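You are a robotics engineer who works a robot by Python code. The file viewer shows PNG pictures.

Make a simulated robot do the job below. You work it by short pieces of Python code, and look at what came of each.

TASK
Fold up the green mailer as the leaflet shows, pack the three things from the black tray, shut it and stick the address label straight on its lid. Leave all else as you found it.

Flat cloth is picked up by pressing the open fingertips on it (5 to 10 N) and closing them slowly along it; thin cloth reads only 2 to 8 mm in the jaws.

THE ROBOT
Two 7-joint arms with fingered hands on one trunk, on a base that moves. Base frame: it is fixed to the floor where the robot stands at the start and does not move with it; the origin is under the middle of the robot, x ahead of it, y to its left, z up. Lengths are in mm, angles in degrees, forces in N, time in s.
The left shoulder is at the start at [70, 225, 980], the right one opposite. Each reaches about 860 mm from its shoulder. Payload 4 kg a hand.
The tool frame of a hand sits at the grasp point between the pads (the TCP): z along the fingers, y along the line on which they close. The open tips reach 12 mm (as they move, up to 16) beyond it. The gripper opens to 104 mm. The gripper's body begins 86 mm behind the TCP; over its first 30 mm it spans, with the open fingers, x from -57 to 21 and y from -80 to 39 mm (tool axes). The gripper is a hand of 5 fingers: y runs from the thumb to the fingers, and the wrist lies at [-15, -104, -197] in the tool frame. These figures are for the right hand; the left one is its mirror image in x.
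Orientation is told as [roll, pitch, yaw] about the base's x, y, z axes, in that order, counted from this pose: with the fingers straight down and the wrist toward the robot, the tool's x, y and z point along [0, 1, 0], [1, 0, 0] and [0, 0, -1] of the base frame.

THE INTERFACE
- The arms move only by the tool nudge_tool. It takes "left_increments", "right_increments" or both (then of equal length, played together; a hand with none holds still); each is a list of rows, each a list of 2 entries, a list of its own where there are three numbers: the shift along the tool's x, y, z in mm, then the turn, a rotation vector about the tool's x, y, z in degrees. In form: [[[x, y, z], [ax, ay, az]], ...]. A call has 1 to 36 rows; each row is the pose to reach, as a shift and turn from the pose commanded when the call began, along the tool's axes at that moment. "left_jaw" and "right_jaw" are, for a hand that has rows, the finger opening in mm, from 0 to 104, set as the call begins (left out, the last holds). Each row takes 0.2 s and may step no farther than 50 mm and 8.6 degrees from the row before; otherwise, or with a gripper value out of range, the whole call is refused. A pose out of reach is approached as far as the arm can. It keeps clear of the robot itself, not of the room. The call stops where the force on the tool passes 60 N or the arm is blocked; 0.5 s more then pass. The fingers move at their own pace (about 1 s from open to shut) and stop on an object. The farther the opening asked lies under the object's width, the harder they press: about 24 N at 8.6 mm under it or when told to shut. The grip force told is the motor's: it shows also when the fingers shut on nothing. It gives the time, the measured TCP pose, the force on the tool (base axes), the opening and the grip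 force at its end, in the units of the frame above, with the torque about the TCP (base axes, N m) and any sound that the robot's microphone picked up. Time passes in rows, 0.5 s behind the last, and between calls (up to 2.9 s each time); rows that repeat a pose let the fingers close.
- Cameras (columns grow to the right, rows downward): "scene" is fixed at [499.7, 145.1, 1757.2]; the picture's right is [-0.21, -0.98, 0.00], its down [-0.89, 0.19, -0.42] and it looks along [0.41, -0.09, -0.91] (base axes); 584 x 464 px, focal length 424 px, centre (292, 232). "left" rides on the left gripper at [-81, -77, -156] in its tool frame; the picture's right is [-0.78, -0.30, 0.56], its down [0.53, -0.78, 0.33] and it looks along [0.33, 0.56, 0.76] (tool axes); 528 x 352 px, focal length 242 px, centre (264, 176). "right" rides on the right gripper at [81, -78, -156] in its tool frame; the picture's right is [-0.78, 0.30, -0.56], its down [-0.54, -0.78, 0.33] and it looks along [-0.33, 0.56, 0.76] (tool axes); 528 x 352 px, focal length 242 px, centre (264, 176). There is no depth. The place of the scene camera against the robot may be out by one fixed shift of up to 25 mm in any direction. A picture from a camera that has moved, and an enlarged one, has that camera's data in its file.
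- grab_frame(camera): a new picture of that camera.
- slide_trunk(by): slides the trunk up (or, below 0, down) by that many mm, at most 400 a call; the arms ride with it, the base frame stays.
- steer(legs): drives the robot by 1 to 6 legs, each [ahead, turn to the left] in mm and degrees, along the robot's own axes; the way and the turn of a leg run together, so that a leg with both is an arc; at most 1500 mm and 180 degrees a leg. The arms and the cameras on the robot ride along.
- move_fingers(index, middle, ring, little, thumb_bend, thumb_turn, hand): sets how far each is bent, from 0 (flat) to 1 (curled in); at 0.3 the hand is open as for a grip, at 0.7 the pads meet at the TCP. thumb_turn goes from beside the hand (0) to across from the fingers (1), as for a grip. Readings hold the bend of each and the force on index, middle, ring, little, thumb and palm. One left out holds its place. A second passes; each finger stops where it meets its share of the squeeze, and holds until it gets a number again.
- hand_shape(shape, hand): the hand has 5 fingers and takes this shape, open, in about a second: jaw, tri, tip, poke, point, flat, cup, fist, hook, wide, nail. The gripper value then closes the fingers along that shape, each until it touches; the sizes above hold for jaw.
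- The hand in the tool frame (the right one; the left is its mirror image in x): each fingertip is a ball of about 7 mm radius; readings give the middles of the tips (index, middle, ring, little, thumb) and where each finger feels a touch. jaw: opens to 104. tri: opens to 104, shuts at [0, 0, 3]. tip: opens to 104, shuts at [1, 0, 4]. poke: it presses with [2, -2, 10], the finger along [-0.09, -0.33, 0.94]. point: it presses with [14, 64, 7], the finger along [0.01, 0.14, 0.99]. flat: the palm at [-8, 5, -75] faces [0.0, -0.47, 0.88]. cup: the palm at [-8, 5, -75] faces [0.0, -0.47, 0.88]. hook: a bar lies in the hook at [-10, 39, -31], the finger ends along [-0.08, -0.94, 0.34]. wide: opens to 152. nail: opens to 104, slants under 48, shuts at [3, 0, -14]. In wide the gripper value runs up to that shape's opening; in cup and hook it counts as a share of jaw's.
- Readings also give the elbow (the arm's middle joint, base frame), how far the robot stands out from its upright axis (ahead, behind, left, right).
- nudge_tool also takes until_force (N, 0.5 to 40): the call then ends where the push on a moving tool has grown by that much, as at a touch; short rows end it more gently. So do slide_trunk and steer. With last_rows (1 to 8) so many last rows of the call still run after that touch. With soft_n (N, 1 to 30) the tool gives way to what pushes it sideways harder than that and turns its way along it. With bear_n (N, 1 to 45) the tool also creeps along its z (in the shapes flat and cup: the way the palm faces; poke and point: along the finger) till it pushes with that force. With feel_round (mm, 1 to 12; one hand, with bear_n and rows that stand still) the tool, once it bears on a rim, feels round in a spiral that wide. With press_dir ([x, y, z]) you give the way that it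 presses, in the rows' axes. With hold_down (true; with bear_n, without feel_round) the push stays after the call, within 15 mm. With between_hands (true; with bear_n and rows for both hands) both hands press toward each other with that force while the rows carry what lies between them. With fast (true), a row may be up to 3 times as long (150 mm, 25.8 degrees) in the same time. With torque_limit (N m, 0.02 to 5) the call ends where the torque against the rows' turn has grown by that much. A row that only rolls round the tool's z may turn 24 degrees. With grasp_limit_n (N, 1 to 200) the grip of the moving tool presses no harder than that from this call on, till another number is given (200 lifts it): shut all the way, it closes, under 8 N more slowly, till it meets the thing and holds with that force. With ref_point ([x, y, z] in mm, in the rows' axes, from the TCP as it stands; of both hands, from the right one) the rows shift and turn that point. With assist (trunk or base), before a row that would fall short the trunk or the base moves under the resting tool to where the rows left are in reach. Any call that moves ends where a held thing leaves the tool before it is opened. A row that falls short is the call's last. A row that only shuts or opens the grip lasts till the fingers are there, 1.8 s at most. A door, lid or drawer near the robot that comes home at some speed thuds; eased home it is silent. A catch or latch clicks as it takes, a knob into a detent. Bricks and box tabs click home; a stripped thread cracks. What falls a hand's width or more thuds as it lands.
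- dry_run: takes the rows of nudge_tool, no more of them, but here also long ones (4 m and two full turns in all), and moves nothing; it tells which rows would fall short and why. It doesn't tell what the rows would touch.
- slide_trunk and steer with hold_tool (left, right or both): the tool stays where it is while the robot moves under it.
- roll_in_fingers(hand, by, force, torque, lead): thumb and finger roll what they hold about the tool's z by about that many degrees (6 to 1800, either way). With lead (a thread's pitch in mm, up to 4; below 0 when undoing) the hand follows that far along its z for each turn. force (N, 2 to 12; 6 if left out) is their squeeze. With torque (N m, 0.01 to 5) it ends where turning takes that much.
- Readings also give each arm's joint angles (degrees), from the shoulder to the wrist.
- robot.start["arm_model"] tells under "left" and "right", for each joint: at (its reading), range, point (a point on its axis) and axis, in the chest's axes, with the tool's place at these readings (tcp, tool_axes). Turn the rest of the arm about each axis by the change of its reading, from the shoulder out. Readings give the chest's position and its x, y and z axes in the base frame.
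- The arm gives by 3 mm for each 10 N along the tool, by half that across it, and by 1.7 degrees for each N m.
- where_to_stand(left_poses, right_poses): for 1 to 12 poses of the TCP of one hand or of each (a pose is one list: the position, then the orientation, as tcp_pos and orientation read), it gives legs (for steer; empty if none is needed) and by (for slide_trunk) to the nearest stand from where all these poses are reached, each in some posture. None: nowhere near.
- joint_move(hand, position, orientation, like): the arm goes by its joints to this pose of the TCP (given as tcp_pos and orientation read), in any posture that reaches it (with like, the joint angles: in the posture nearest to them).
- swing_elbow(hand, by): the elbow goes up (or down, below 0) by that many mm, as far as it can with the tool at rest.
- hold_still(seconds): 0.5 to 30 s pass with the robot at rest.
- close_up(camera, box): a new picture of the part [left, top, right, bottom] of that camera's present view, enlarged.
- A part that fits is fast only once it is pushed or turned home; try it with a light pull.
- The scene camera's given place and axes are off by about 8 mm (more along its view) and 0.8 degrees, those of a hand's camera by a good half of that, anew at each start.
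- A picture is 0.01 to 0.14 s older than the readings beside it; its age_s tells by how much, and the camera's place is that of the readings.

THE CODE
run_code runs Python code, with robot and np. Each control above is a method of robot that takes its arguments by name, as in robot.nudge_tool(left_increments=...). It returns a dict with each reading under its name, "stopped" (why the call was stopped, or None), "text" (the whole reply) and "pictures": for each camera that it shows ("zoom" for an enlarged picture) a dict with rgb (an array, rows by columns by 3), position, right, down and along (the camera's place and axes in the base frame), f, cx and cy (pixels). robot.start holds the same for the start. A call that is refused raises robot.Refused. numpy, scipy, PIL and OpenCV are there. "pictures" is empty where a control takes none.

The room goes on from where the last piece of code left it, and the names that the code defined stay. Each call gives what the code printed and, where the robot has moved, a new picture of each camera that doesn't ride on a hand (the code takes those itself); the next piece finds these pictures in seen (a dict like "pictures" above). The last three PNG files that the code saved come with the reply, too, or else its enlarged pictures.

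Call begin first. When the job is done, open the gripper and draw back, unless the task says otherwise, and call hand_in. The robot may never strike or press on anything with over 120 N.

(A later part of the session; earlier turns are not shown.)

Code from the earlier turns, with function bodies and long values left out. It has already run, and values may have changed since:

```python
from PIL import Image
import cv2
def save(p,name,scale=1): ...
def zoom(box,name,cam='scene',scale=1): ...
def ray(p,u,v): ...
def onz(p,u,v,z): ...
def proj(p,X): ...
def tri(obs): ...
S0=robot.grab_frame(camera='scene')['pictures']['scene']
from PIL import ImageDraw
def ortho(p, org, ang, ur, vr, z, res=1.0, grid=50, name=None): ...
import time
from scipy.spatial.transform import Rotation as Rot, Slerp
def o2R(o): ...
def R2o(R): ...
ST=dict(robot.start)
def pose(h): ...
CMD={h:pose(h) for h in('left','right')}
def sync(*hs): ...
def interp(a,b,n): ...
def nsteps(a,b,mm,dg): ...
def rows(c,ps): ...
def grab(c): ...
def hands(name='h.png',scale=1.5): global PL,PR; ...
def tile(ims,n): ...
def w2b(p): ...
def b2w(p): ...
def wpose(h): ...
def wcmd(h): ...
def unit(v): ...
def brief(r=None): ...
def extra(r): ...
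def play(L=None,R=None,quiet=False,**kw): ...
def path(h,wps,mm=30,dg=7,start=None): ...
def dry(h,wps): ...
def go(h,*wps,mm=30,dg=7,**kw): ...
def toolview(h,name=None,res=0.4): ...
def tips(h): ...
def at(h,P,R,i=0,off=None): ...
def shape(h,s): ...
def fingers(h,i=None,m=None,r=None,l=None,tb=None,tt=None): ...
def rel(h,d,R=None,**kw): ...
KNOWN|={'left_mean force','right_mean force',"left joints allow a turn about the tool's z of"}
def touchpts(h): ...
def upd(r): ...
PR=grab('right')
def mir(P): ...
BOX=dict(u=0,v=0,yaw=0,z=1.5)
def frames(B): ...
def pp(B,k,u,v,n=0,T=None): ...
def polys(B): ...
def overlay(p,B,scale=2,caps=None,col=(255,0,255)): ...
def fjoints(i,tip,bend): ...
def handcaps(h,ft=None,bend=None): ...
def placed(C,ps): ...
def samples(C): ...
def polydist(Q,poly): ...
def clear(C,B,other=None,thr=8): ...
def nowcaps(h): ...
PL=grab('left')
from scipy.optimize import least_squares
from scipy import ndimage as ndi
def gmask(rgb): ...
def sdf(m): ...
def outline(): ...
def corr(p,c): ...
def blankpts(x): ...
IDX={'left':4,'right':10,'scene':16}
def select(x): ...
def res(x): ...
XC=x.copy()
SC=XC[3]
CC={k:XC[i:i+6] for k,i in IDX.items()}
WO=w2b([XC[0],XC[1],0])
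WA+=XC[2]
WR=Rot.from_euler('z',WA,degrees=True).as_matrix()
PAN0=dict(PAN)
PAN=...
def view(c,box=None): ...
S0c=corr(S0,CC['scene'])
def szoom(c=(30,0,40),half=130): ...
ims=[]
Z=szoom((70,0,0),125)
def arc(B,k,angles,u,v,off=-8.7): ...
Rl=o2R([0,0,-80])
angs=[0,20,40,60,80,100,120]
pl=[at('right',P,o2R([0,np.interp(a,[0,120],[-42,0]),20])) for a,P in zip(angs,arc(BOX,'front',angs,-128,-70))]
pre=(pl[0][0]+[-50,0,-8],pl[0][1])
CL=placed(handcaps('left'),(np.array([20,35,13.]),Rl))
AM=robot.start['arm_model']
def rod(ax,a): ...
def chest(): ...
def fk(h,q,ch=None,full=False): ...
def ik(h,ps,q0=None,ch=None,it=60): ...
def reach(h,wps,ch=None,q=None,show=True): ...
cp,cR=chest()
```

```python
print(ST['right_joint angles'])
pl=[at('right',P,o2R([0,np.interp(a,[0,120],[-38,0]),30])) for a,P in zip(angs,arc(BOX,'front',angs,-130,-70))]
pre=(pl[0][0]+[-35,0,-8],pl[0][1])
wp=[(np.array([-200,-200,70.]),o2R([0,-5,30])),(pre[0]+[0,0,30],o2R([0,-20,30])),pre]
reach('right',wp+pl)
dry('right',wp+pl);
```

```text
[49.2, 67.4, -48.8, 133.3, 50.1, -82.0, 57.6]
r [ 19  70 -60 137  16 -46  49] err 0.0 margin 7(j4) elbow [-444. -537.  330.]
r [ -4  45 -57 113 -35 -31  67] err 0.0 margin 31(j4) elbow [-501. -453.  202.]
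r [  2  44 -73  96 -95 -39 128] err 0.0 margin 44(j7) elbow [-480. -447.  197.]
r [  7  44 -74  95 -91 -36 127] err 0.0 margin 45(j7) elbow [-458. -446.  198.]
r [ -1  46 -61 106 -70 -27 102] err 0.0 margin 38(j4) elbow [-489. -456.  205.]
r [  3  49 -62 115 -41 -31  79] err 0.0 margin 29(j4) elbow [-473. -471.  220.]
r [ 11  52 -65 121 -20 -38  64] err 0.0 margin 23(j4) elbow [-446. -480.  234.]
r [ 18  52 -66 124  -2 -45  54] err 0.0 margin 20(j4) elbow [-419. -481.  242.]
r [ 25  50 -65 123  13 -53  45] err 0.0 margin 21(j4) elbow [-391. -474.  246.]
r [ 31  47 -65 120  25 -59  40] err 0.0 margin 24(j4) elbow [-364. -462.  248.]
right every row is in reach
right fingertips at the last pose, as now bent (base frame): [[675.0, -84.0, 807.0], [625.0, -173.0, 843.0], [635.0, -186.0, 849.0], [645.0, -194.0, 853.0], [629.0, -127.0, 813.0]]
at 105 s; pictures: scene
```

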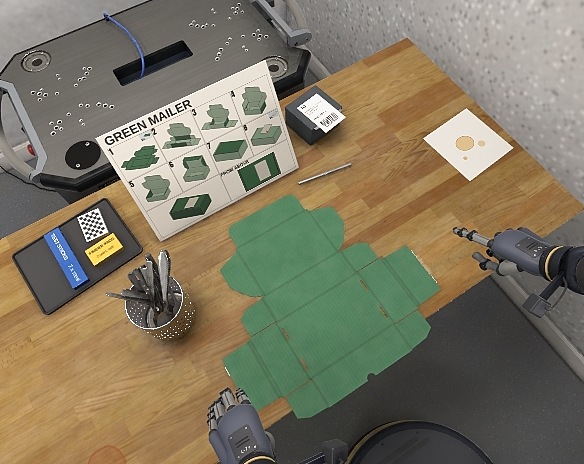

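```python
def ok(h,wps):
    r=robot.dry_run(**{h+'_increments':rows(CMD[h],[(w2b(p),WR@R) for p,R in wps])})
    good='every row is in reach' in r['text']
    if not good: print('DRY',h,r['text'].split('\n')[0])
    return good
def mv(h,*wps,mm=35,dg=7,quiet=True,**kw):
    if not ok(h,wps): raise RuntimeError('not reachable')
    r=go(h,*wps,mm=mm,dg=dg,quiet=quiet,**kw)
    if r['stopped'] and 'until_force' not in kw: brief(r); raise RuntimeError('stopped')
    return r
def anchor(*hs):
    upd(robot.hold_still(seconds=0.5)); sync(*hs)
def extra(r):
    for l in r['text'].split('\n'):
        k=l.split(':')[0]
        if k not in KNOWN or k=='stopped': print('   >',l[:150])
mv('left',(np.array([20,35,120.]),Rl),(np.array([20,35,28.]),Rl)); anchor('left')
r=rel('left',[0,0,-25],mm=1.5,until_force=7); print(tips('left'))
mv('right',*wp); anchor('right'); mv('right',pl[0],mm=10); brief()
def look(B=None,c=(30,0,40),half=130,cams=('left','right'),caps=False):
    global Z,PL,PR
    Z=szoom(c,half); save(overlay(Z,B,2,(nowcaps('left')+nowcaps('right')) if caps else None),'a.png')
    ims=[]
    if 'left' in cams: PL=view('left'); ims.append(overlay(PL,B,1.6))
    if 'right' in cams: PR=view('right'); ims.append(overlay(PR,B,1.6))
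    if ims: save(np.hstack(ims),'b.png')
look(BOX)
```

```text
> left_touch: [-, [10.4, 60.7, 12.5], -, -, -]
   > stopped in row 13 (left hand): the force on the tool changed by as much as was asked; the commanded pose now lies on the row's line, as far along as t
STOPPED: stopped in row 13 (left hand): the force on the tool changed by as much as was asked; the commanded pose now lies on the row's line, as far along as the tool got
L p=[22.6 34.4 13.6] o=[ -0.2  -0.6 -80. ] F=[-0.2  0.6  1.7] ff=[0.1, 1.6, 0.0, 0.0, 0.1, 0.1] w=103.6 q=[ 54  22 -68  64  86 -55 -52]
R p=[-101.5 -265.9  226.7] o=[0.  0.4 0.3] F=[-0.9  0.1  0.1] ff=[0.0, 0.1, 0.1, 0.0, 0.0, 0.1] w=50.0 q=[ 49  67 -49 133  50 -82  58]
[[ 26.7  -23.96  10.43]
 [ 43.58 -21.79  10.38]
 [ 60.42 -19.9   13.83]
 [ 75.58 -13.36  33.14]
 [ 12.23  92.61  10.58]]
   > left_touch: [-, [9.9, 62.2, 11.2], -, -, -]
   > left_touch: [-, [7.5, 62.0, 10.6], -, -, -]
   > right_touch: [[7.9, 100.9, -34.2], -, -, -, -]
L p=[23.5 32.9 14.9] o=[ -0.2  -0.3 -80. ] F=[ 0.5 -0.4  4.7] ff=[0.0, 4.7, 0.0, 0.0, 0.0, 0.0] w=103.7 q=[ 54  22 -68  64  86 -55 -52]
R p=[-177.3 -110.1  -80.6] o=[ -0.4 -37.8  30.2] F=[ 0.2  0.3 -1. ] ff=[1.5, 0.1, 0.1, 0.1, 0.0, 0.0] w=52.4 q=[ -11   36  -47   95 -111  -20  133]
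at 117 s; pictures: scene, a.png, b.png
```

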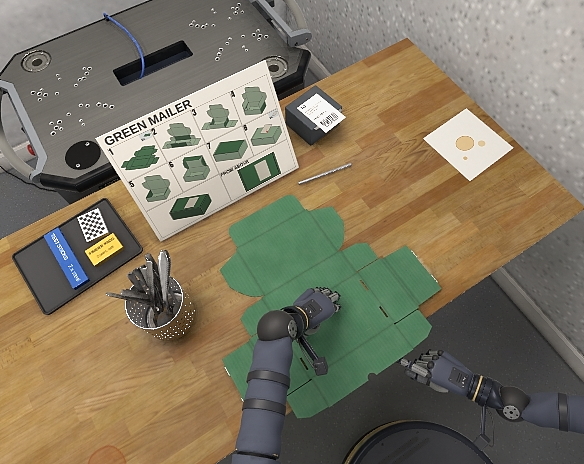

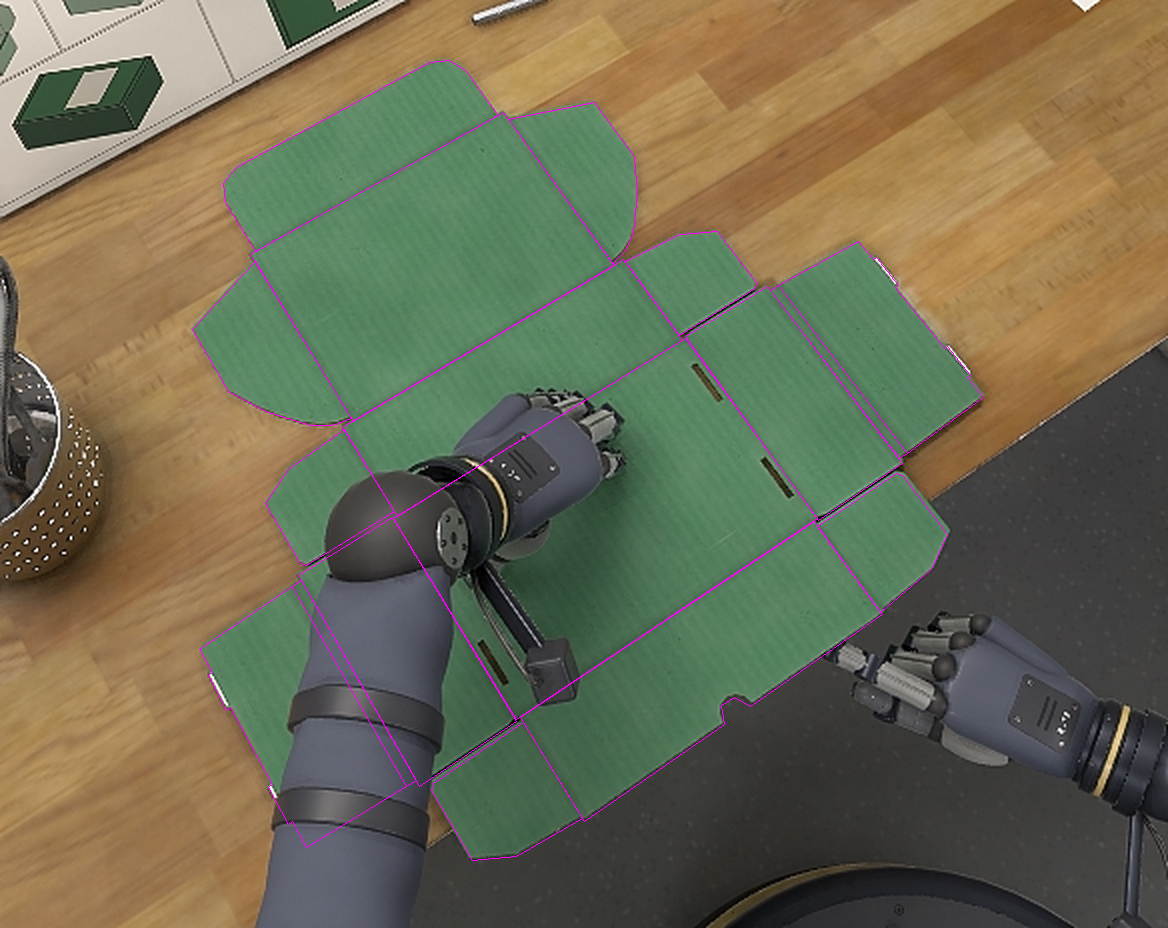

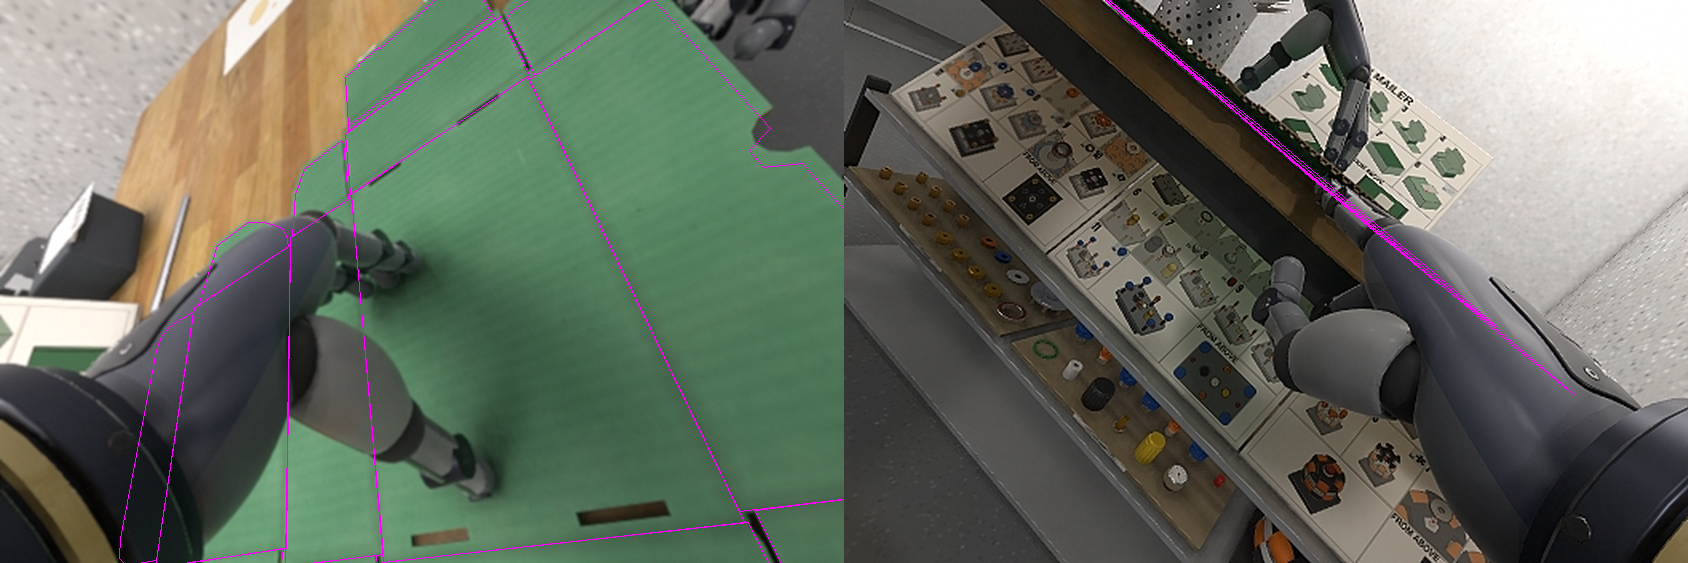

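```python
def extra(r):
    for l in r['text'].split('\n'):
        k=l.split(':')[0]
        if k.endswith('_touch'): continue
        if k not in KNOWN or k=='stopped': print('   >',l[:150])
def F(h): return np.array(ST.get(h+'_mean force') or ST[h+'_force'])@WR
def st(tag=''):
    print(tag,'| L F',np.round(F('left'),1),ST['left_finger forces'],'| R F',np.round(F('right'),1),ST['right_finger forces'])
rel('left',[0,0,-3],mm=1,quiet=True); st(); print(tips('left'))
print(ST['right_fingertips'])
def fp(a): return at('right',pp({**BOX,'front':a},'front',-130,-70,-9),o2R([0,np.interp(a,[0,120],[-38,0]),30]))
for a in (10,20,30,45):
    mv('right',fp(a),mm=4); st(a); print(tips('right')[0])
look({**BOX,'front':45})
mv('right',fp(25),fp(5),mm=6); st()
PL=view('left'); save(overlay(PL,{**BOX,'front':25}),'c.png')
```

```text
| L F [0.1 1.2 7.9] [0.0, 7.3, 0.0, 0.0, 0.4, 0.1] | R F [ 0.5 -0.9 -1.6] [2.1, 0.1, 0.0, 0.0, 0.0, 0.0]
[[ 27.94 -25.52  11.51]
 [ 45.64 -23.38  12.32]
 [ 61.64 -21.41  15.03]
 [ 76.73 -14.86  34.39]
 [ 12.89  91.98  12.57]]
[[13.1, 100.4, -29.8], [-8.5, -7.0, -56.8], [-25.6, -10.4, -63.0], [-37.9, -9.7, -67.1], [17.5, 31.3, -27.1]]
10 | L F [-0.5  0.6  6.7] [0.0, 6.3, 0.1, 0.1, 0.1, 0.0] | R F [-0.1 -0.5 -1.6] [1.2, 0.0, 0.0, 0.0, 0.1, 0.1]
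[-130.39  -68.21   -3.32]
20 | L F [ 0.4  0.3 10.5] [0.1, 8.0, 0.1, 0.1, 1.7, 0.1] | R F [-0.2  0.7 -2.5] [2.5, 0.0, 0.0, 0.0, 0.0, 0.0]
[-136.45  -62.47   11.36]
30 | L F [ 2.7 -1.2 11.6] [0.1, 5.9, 0.0, 0.0, 5.5, 0.0] | R F [-2.1  1.8 -3.4] [3.6, 0.1, 0.0, 0.1, 0.0, 0.1]
[-123.24  -77.76   24.06]
45 | L F [ 2.4  0.7 10.8] [0.1, 7.5, 0.1, 0.0, 3.5, 0.0] | R F [-2.5 -1.6 -2.5] [3.3, 0.0, 0.1, 0.0, 0.1, 0.0]
[-127.63  -67.99   28.13]
 | L F [ 1.6 -1.   6. ] [0.0, 6.0, 0.0, 0.0, 0.0, 0.1] | R F [-0.1  0.4 -1.6] [1.3, 0.0, 0.0, 0.0, 0.0, 0.0]
at 129 s; pictures: scene, a.png, b.png, c.png
```

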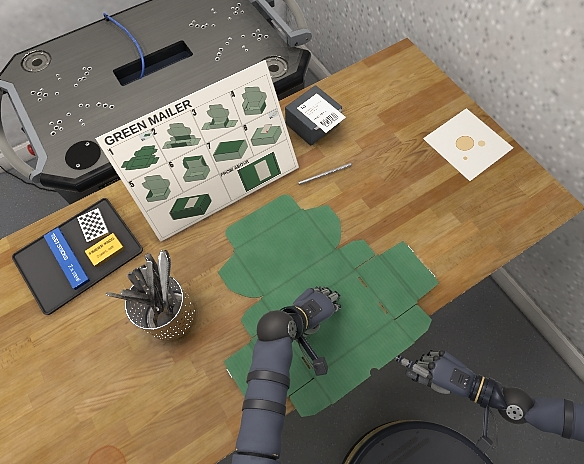

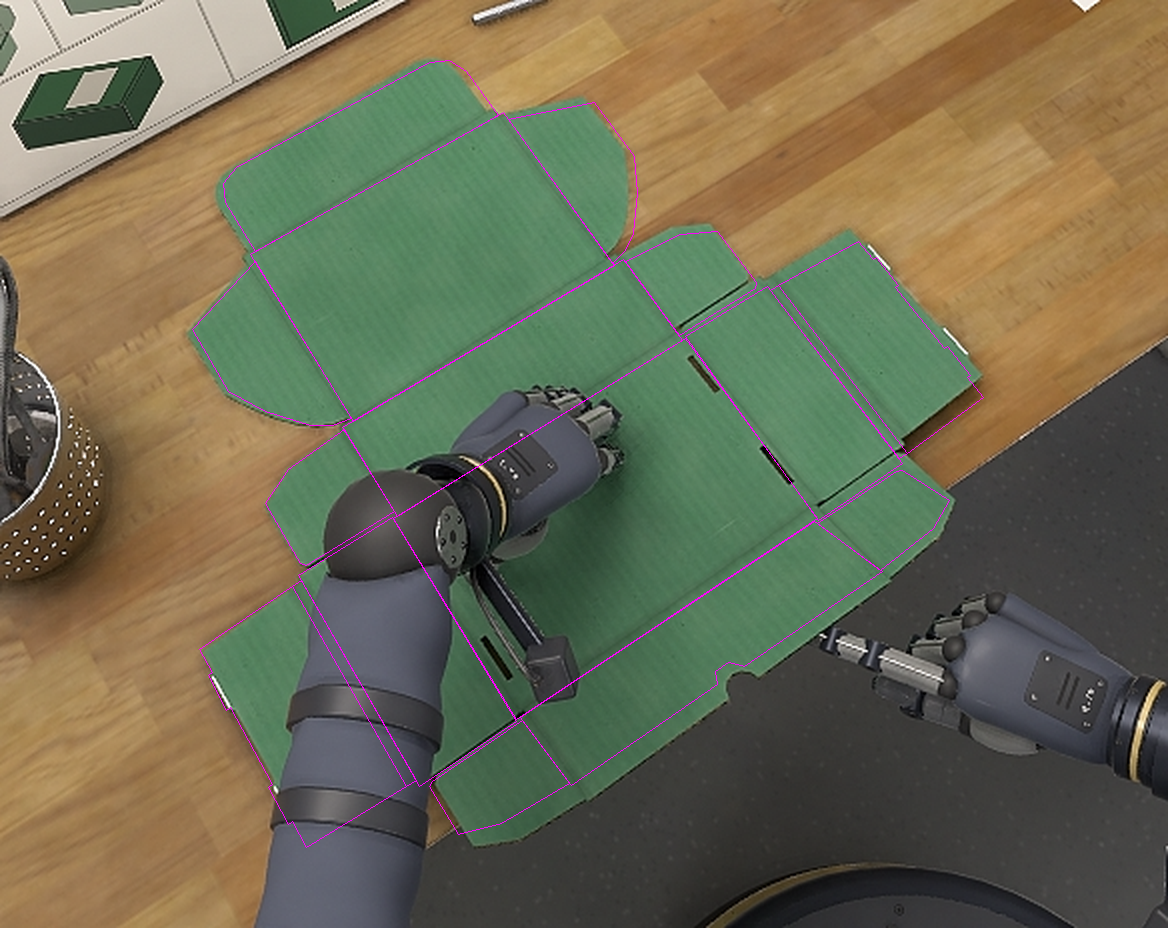

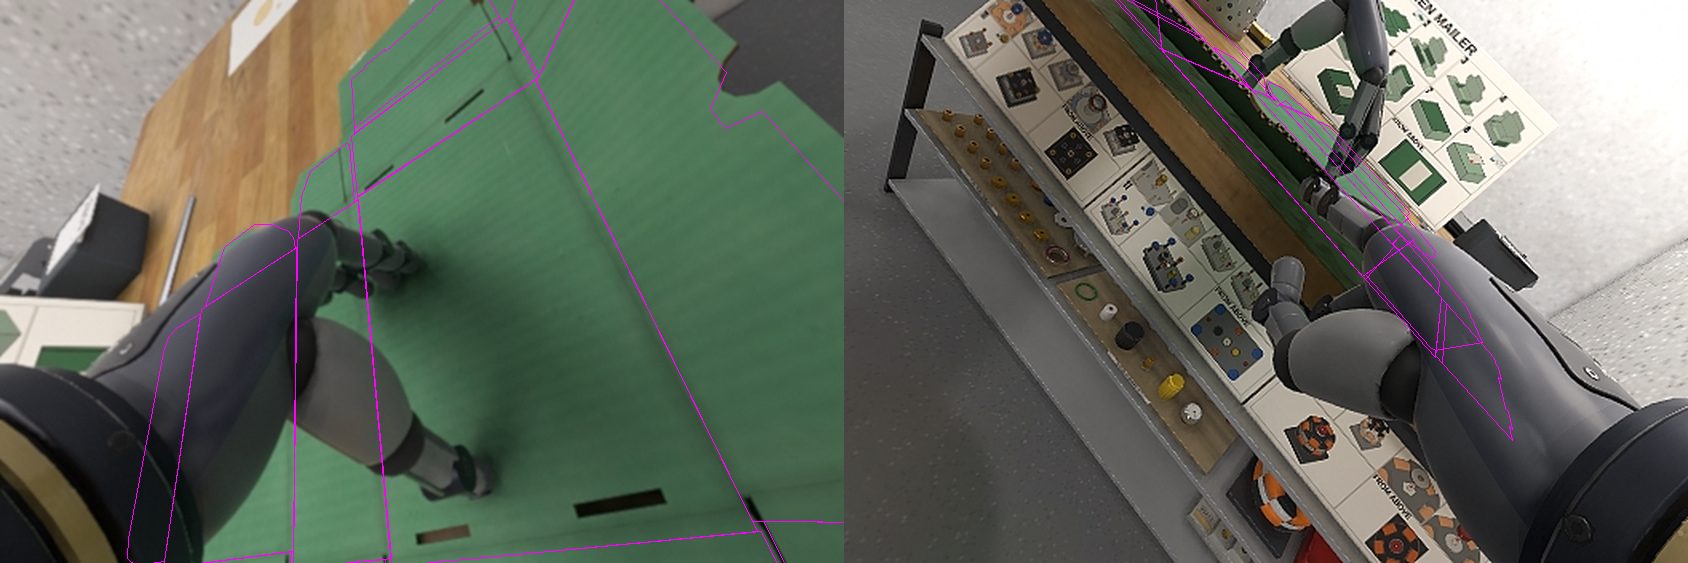

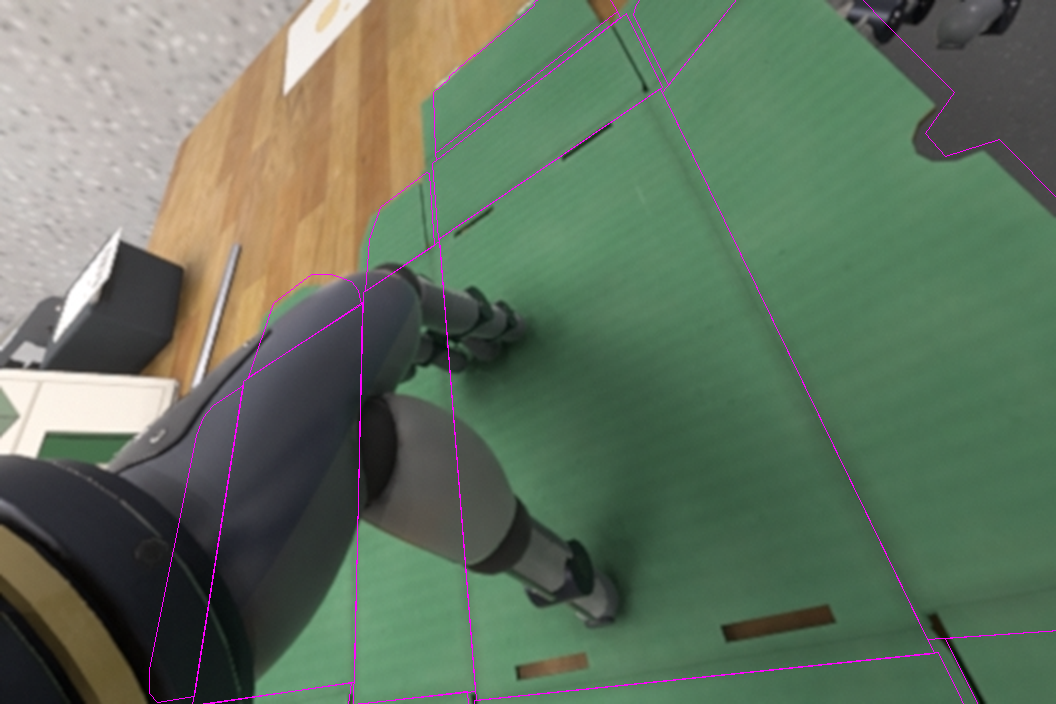

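```python
mv('right',(pre[0]+[-10,-10,-5],pre[1]),mm=10); rel('left',[0,0,60],quiet=True); anchor()
def armcaps(h):
    C=nowcaps(h);p,R=wpose(h);sg=-15 if h=='right' else 15
    return C+[('fore',p+R@np.array([sg,-104,-197.]),b2w(ST[h+'_elbow']),52)]
def capmask(v,caps,grow=6):
    H,W=v['rgb'].shape[:2];m=np.zeros((H,W),np.uint8)
    P,Rr_,N=samples(caps);X=w2b(P);dep=(X-v['position'])@v['along'];uv=proj(v,X)
    for q,dd,r_,n in zip(uv,dep,Rr_,N):
        if dd>25 and abs(q).max()<5000 and not(n in('cam','stalk') and dd<80): cv2.circle(m,(int(q[0]),int(q[1])),int((r_+grow)*v['f']/dd),1,-1)
    return m>0
def prep(v):
    v['g']=gmask(v['rgb']);v['sdf']=sdf(v['g']);v['hm']=capmask(v,armcaps('left')+armcaps('right'));return v
def render(v,B):
    H,W=v['rgb'].shape[:2];m=np.zeros((H,W),np.uint8)
    for k,P in polys(B).items():
        X=w2b(P);dep=(X-v['position'])@v['along']
        if dep.min()<15:
            Y=[]
            for a,b,da,db in zip(X,np.roll(X,-1,0),dep,np.roll(dep,-1)):
                if da>=15:Y.append(a)
                if (da>=15)!=(db>=15):Y.append(a+(b-a)*(15-da)/(db-da))
            if len(Y)<3: continue
            X=np.array(Y)
        cv2.fillPoly(m,[np.round((proj(v,X)-.5)*8).astype(np.int32)],1,shift=3)
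    return m>0
EP={}
for k in PAN:
    P=np.array(PAN[k][3]);q=[]
    for a,b in zip(P,np.roll(P,-1,0)):
        n=int(np.linalg.norm(b-a)/6)
        if n>=2: q+=[a+(b-a)*t for t in np.linspace(0,1,n+2)[1:-1]]
    EP[k]=np.array(q)
def edgepts(B):
    T=frames(B);return np.vstack([EP[k]@T[k][:3,:2].T+T[k][:3,3] for k in PAN])
def fitsil(B,keys,views,prior=20,verbose=True):
    B=dict(B);x00=np.array([B.get(k,0) for k in keys],float);x=x00.copy()
    for it in range(5):
        Bc={**B,**dict(zip(keys,x))};X=w2b(edgepts(Bc));sel=[]
        for v in views:
            H,W=v['g'].shape;m=ndi.binary_closing(render(v,Bc),iterations=2);di=ndi.distance_transform_edt(m);uv=proj(v,X)
            i=np.where((uv[:,0]>5)&(uv[:,0]<W-5)&(uv[:,1]>5)&(uv[:,1]<H-5)&((X-v['position'])@v['along']>25))[0]
            a,b=uv[i,1].astype(int),uv[i,0].astype(int);sel.append(i[(di[a,b]<1.6)&~v['hm'][a,b]])
        def rs(x):
            X=w2b(edgepts({**B,**dict(zip(keys,x))}));o=[]
            for v,i in zip(views,sel):
                uv=proj(v,X[i]);o.append(ndi.map_coordinates(v['sdf'],[uv[:,1]-.5,uv[:,0]-.5],order=1,mode='nearest'))
            return np.r_[np.concatenate(o),(x-x00)/prior]
        s=least_squares(lambda d:rs(x+d-100),np.full(len(x),100.),loss='soft_l1' if it<3 else 'cauchy',f_scale=1.0,diff_step=1e-3,max_nfev=15);x=x+s.x-100
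    B.update({k:round(float(a),1) for k,a in zip(keys,x)})
    if verbose: print({k:B[k] for k in keys},'res',np.round(np.median(abs(s.fun)),2),[len(i) for i in sel])
    return B
def snap(c=(30,0,40),half=130):
    global Z,PL,PR
    Z=prep(szoom(c,half));PL=prep(view('left'));PR=prep(view('right'));return [Z,PL,PR]
def show(B=None,zs=1.7):
    save(overlay(Z,B,zs),'a.png');save(np.hstack([overlay(PL,B,1.6),overlay(PR,B,1.6)]),'b.png')
t0=time.time();V=snap();BOX=fitsil({**BOX,'front':5},['u','v','yaw','front'],V[:2]);show(BOX);print(time.time()-t0)
```

```text
{'u': 3.6, 'v': -3.0, 'yaw': 2.1, 'front': 9.6} res 0.42 [247, 91]
4.474303722381592
at 133 s; pictures: scene, a.png, b.png
```

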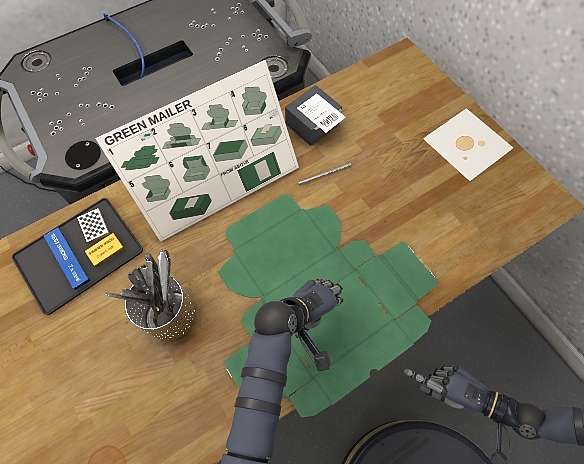

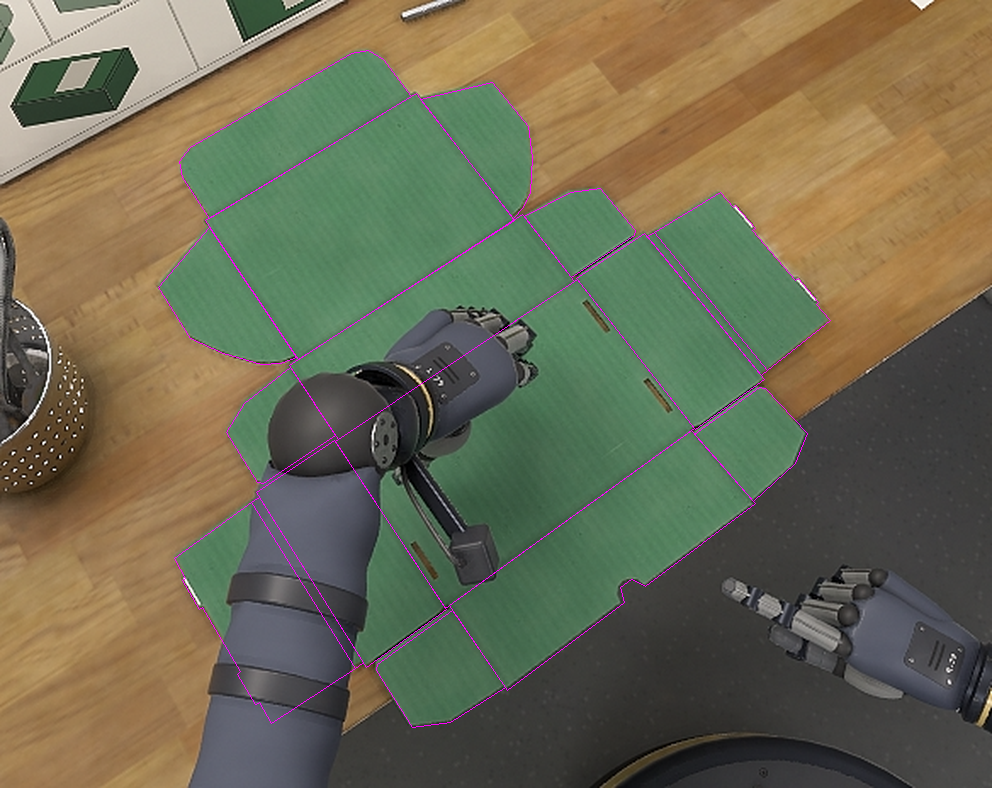

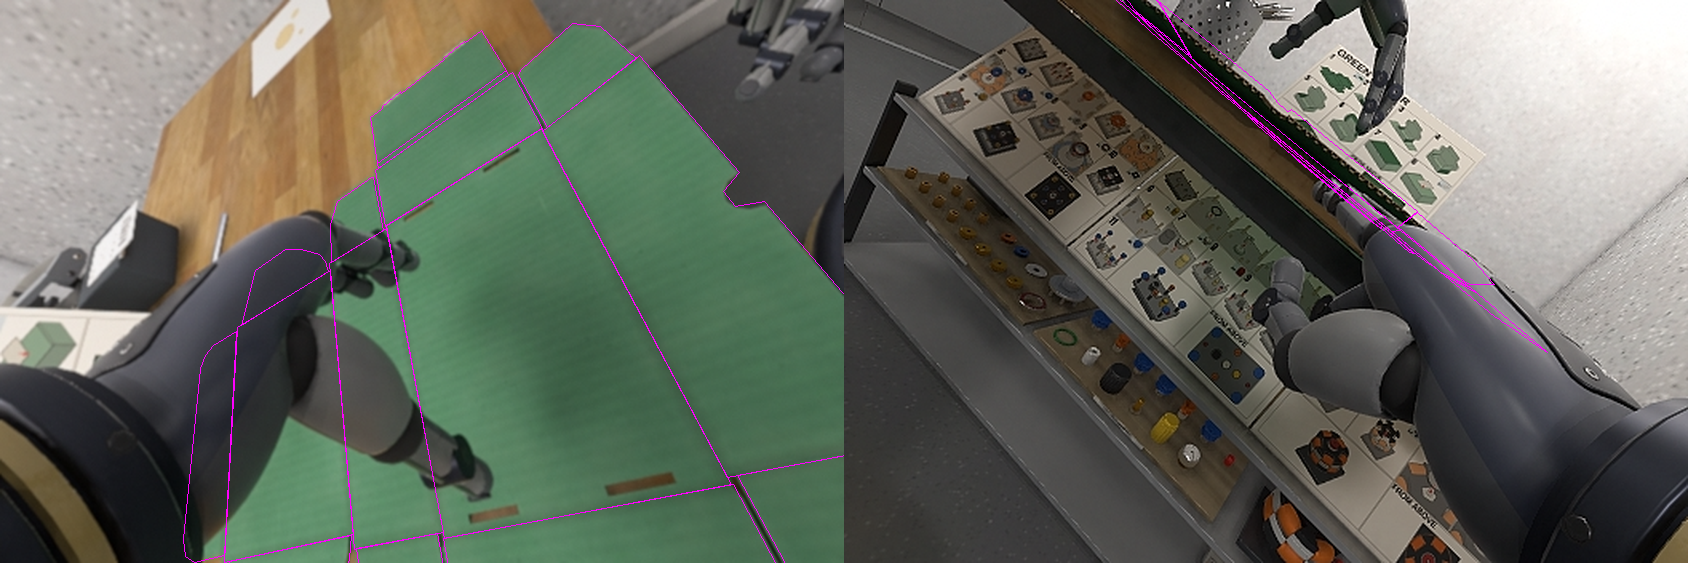

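```python
Rx=lambda a:Rot.from_euler('x',a,degrees=True).as_matrix()
Ry=lambda a:Rot.from_euler('y',a,degrees=True).as_matrix()
Rz=lambda a:Rot.from_euler('z',a,degrees=True).as_matrix()
TIP={}
def settle(h):
    upd(robot.hold_still(seconds=0.6)); TIP[h]=np.array(ST[h+'_fingertips']); HC[h]=handcaps(h); return TIP[h]
HC={}
def at(h,P,R,i=0,off=None):
    t=TIP[h][i] if off is None else np.asarray(off,float)
    if t.ndim>1: t=t.mean(0)
    return (np.asarray(P,float)-R@t,R)
def press(h,N,d=(0,0,-1),maxd=25,tol=1.5,first=3):
    d=unit(d)
    r=rel(h,d*maxd,mm=1.5,until_force=first,quiet=True)
    if not r['stopped']: print('no touch'); return
    for k in range(5):
        play(**{h[0].upper():[wcmd(h)]*3},quiet=True); f=-F(h)@d
        if abs(f-N)<tol or f>N: break
        rel(h,d*min((N-f)*0.35,4),mm=1,quiet=True)
    print('press',h,round(f,1),ST[h+'_finger forces'])
def extra(r):
    for l in r['text'].split('\n'):
        k=l.split(':')[0]
        if k.endswith('_touch') or 'the force on the tool changed by as much' in l: continue
        if k not in KNOWN or k=='stopped': print('   >',l[:200])
shape('left','tip'); print(settle('left'))
mv('right',(wcmd('right')[0]+[-25,0,0],wcmd('right')[1]))
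shape('right','flat'); fingers('right',0.04,0.04,0.04,0.04); print(settle('right'))
Rl=Ry(20)@o2R([0,0,-88])
hold=at('left',pp(BOX,'floor',-38,15,8.5),Rl,[0,4])
CL=placed(HC['left'],hold)
def fp(a): return at('right',pp({**BOX,'front':a},'front',-130,-35,-9),o2R([0,np.interp(a,[10,120],[-40,-5]),12]),1)
angs=[8,20,40,60,80,100,120]
for a in angs: print(a,clear(placed(HC['right'],fp(a)),{**BOX,'front':a},CL), clear(CL,{**BOX,'front':a}))
reach('right',[fp(a) for a in angs]); reach('left',[hold])
ok('right',[fp(a) for a in angs])
```

```text
[[ -0.2  57.6   2. ]
 [  9.3  -4.2 -46.4]
 [ 25.   -8.2 -55.5]
 [ 36.5  -8.2 -61.6]
 [  0.4 -58.4   1.8]]
[[ 11.2  91.7 -19.3]
 [ -9.8 102.1 -14.8]
 [-32.2  93.1 -19.2]
 [-54.4  72.8 -32.9]
 [ 39.9  57.6 -47.9]]
8 [('front', 'mid2', -0.4)] [('floor', 'idx3', -0.7), ('table', 'idx3', 2.3)]
20 [('front', 'mid3', 0.5)] [('floor', 'idx3', -0.7), ('table', 'idx3', 2.3)]
40 [('front', 'mid3', 0.5)] [('floor', 'idx3', -0.7), ('table', 'idx3', 2.3)]
60 [('front', 'mid3', 0.5)] [('floor', 'idx3', -0.7), ('table', 'idx3', 2.3)]
80 [('front', 'mid3', 0.5)] [('floor', 'idx3', -0.7), ('table', 'idx3', 2.3)]
100 [('front', 'mid3', 0.5)] [('floor', 'idx3', -0.7), ('table', 'idx3', 2.3)]
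120 [('front', 'mid3', 0.5), ('other:idx1', 'mid3', 12.1)] [('floor', 'idx3', -0.7), ('front', 'th1', -1.6), ('table', 'idx3', 2.3)]
r [-13  22 -55  94 -92 -43 108] err 0.0 margin 45(j2) elbow [-549. -339.  141.]
r [-11  25 -58 100 -81 -46  99] err 0.0 margin 44(j4) elbow [-540. -355.  145.]
r [-11  27 -57 110 -62 -48  81] err 0.0 margin 34(j4) elbow [-537. -365.  149.]
r [ -8  28 -57 117 -45 -54  66] err 0.0 margin 27(j4) elbow [-520. -368.  148.]
r [ -4  26 -54 122 -31 -62  55] err 0.0 margin 22(j4) elbow [-497. -362.  144.]
r [  1  23 -51 123 -18 -69  47] err 0.0 margin 21(j4) elbow [-472. -347.  139.]
r [  6  20 -48 121  -9 -77  41] err 0.0 margin 23(j4) elbow [-443. -331.  136.]
l [ 54  13 -65  51  95 -74 -57] err 0.0 margin 36(j2) elbow [-215.  273.  263.]
at 140 s; pictures: scene
```

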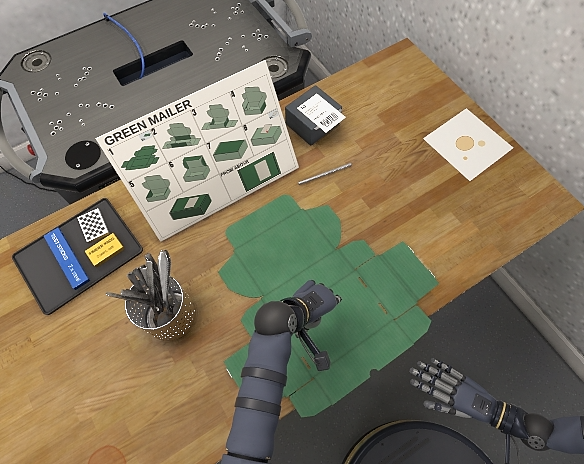

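```python
def up(ps,d): return (ps[0]+np.asarray(d,float),ps[1])
mv('left',up(hold,[0,0,50]),up(hold,[0,0,12])); anchor('left'); press('left',14)
mv('right',up(fp(3),[-25,0,-3])); anchor('right'); mv('right',fp(3),mm=8)
def meanF(h,tag=''):
    play(**{h[0].upper():[wcmd(h)]*3},quiet=True); st(tag)
for a in (20,35,50,65,80,95,105):
    mv('right',fp(a),mm=5); meanF('right',a); print('   ',tips('right')[1])
V=snap();B1=fitsil({**BOX,'front':100},['u','v','yaw','front'],V); show(B1)
```

```text
press left 12.9 [9.3, 0.0, 0.0, 0.1, 4.4, 0.0]
20 | L F [-0.5 -0.7 12.9] [9.7, 0.0, 0.0, 0.0, 3.2, 0.0] | R F [-0.6 -0.4 -2.5] [0.1, 2.5, 0.1, 0.0, 0.1, 0.1]
    [-127.74  -43.71    8.52]
35 | L F [-1.3 -0.3 12.8] [10.9, 0.0, 0.1, 0.0, 2.0, 0.0] | R F [-1.2 -0.8 -4.5] [0.1, 0.0, 3.8, 0.0, 0.1, 0.0]
    [-122.84  -44.2    23.42]
50 | L F [-0.  -0.2 12.7] [10.2, 0.0, 0.1, 0.1, 2.8, 0.0] | R F [-2.7 -0.7 -4.2] [0.0, 3.9, 0.0, 0.0, 0.0, 0.0]
    [-114.44  -42.52   36.06]
65 | L F [-0.3  1.3 13.2] [8.7, 0.0, 0.1, 0.0, 5.0, 0.0] | R F [-3.2 -0.  -2.5] [0.0, 2.3, 1.6, 0.0, 0.1, 0.1]
    [-106.3   -42.88   45.25]
80 | L F [ 1.1  0.9 13.1] [10.5, 0.0, 0.0, 0.0, 2.0, 0.1] | R F [-3.4  0.2 -0.8] [0.1, 3.7, 0.1, 0.0, 0.1, 0.1]
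    [-93.03 -40.48  54.69]
95 | L F [-0.2  1.4 13.2] [9.1, 0.0, 0.0, 0.1, 3.9, 0.0] | R F [-3.1 -0.3 -1.3] [0.0, 4.2, 0.1, 0.0, 0.1, 0.0]
    [-76.62 -41.03  60.2 ]
105 | L F [ 0.8  0.3 12.9] [7.5, 0.0, 0.1, 0.0, 5.8, 0.1] | R F [-2.2 -0.8  0.4] [0.0, 1.1, 1.2, 0.0, 0.0, 0.0]
    [-71.73 -47.52  52.23]
{'u': 4.6, 'v': -3.4, 'yaw': 2.3, 'front': 124.3} res 0.52 [249, 139, 83]
at 183 s; pictures: scene, a.png, b.png
```

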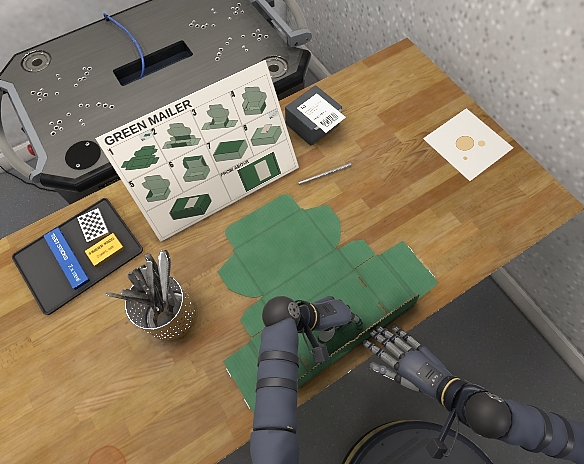

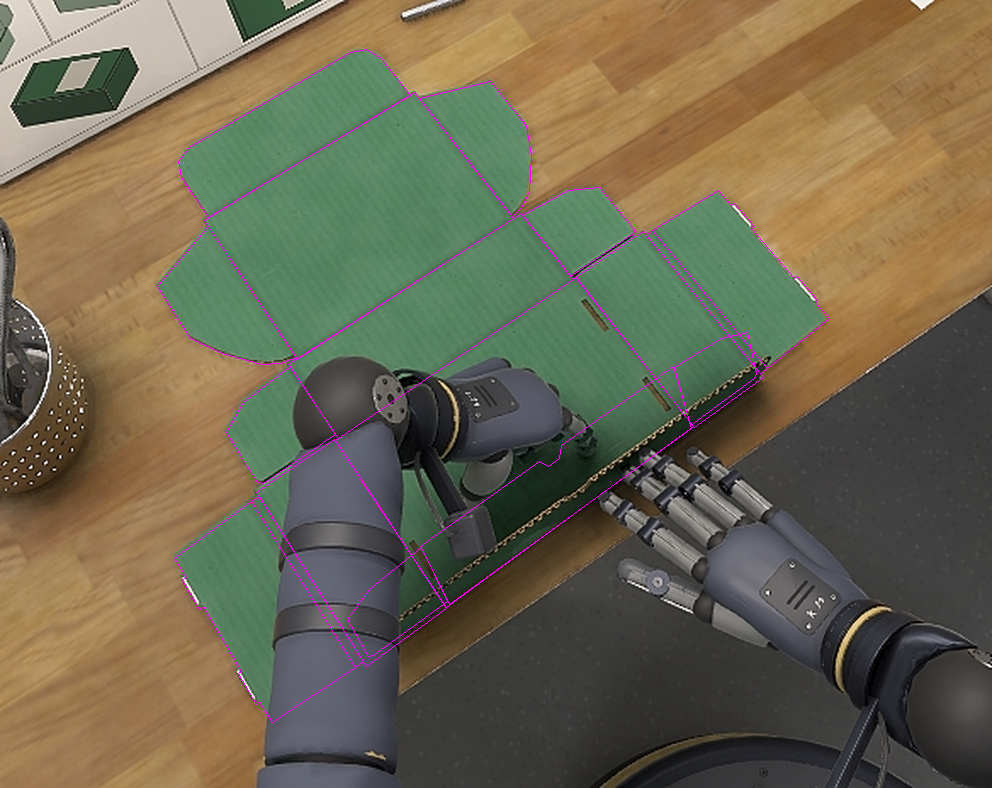

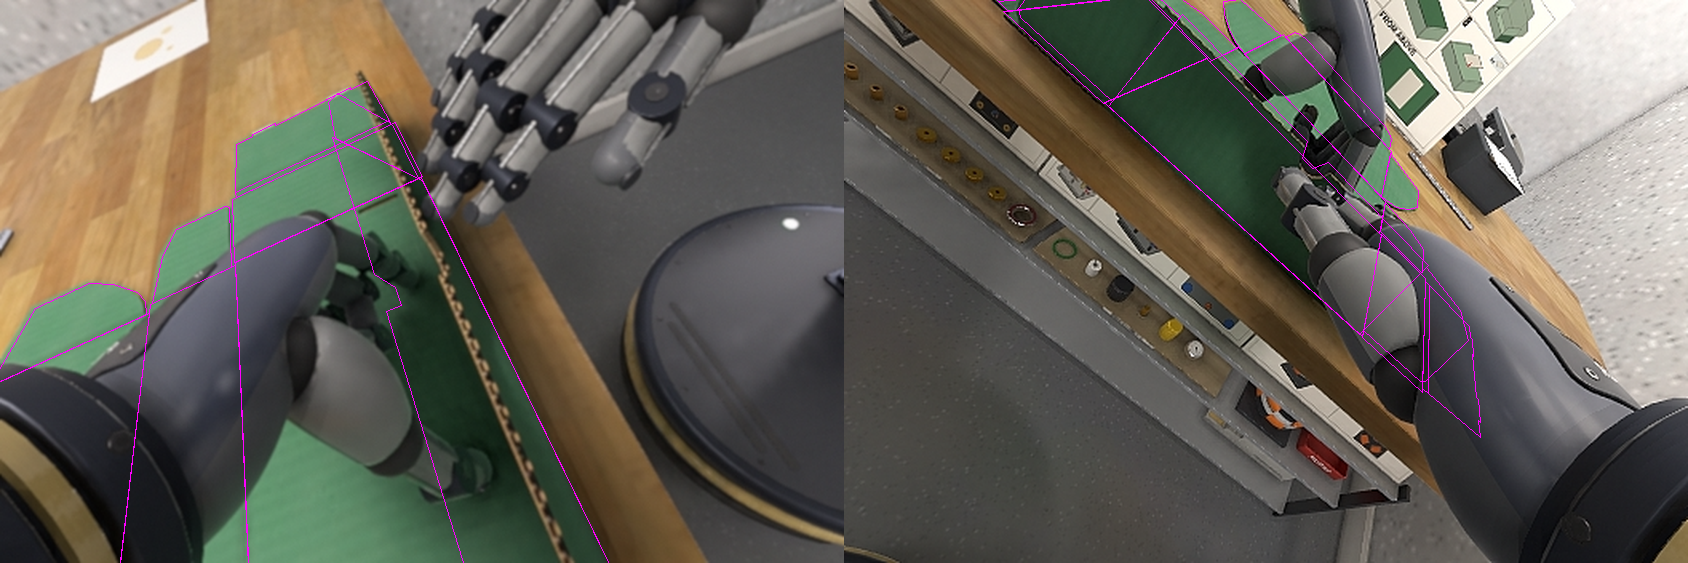

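```python
BOX.update(u=4.6,v=-3.4,yaw=2.3)
def fitpts(B,keys,obs,prior=50):
    # obs: (view,scale,(px,py),panel,(u,v)) ; or with ((u0,v0),(u1,v1)) a point on that edge
    x0=np.array([B.get(k,0) for k in keys],float)
    def rs(x):
        Bc={**B,**dict(zip(keys,x))};T=frames(Bc);o=[]
        for v,s,px,k,q in obs:
            px=np.array(px)/s
            if np.ndim(q)==1: o+=list(proj(v,w2b(pp(Bc,k,*q,T=T)))-px)
            else:
                a,b=[proj(v,w2b(pp(Bc,k,*e,T=T))) for e in q];d=unit(b-a);o.append(d[0]*(px-a)[1]-d[1]*(px-a)[0])
        return np.r_[o,(x-x0)/prior]
    s=least_squares(rs,x0);B={**B,**{k:round(float(a),1) for k,a in zip(keys,s.x)}};print({k:B[k] for k in keys},np.round(s.fun[:-len(keys)],1));return B
FT_=((-144.8,-115),(-144.8,115))
fitpts({**BOX,'front':100},['front'],[(Z,1.7,(600,476),'front',FT_),(PL,1.6,(490,400),'front',FT_)])
mv('right',up(fp(80),[-10,0,0]),up(fp(60),[-30,0,0]),mm=8); anchor('right')
V=snap();B1=fitsil({**BOX,'front':70},['front'],V); show(B1)
```

```text
{'front': 101.4} [-6.6  2.7]
{'front': 75.3} res 0.55 [259, 129, 60]
at 191 s; pictures: scene, a.png, b.png
```

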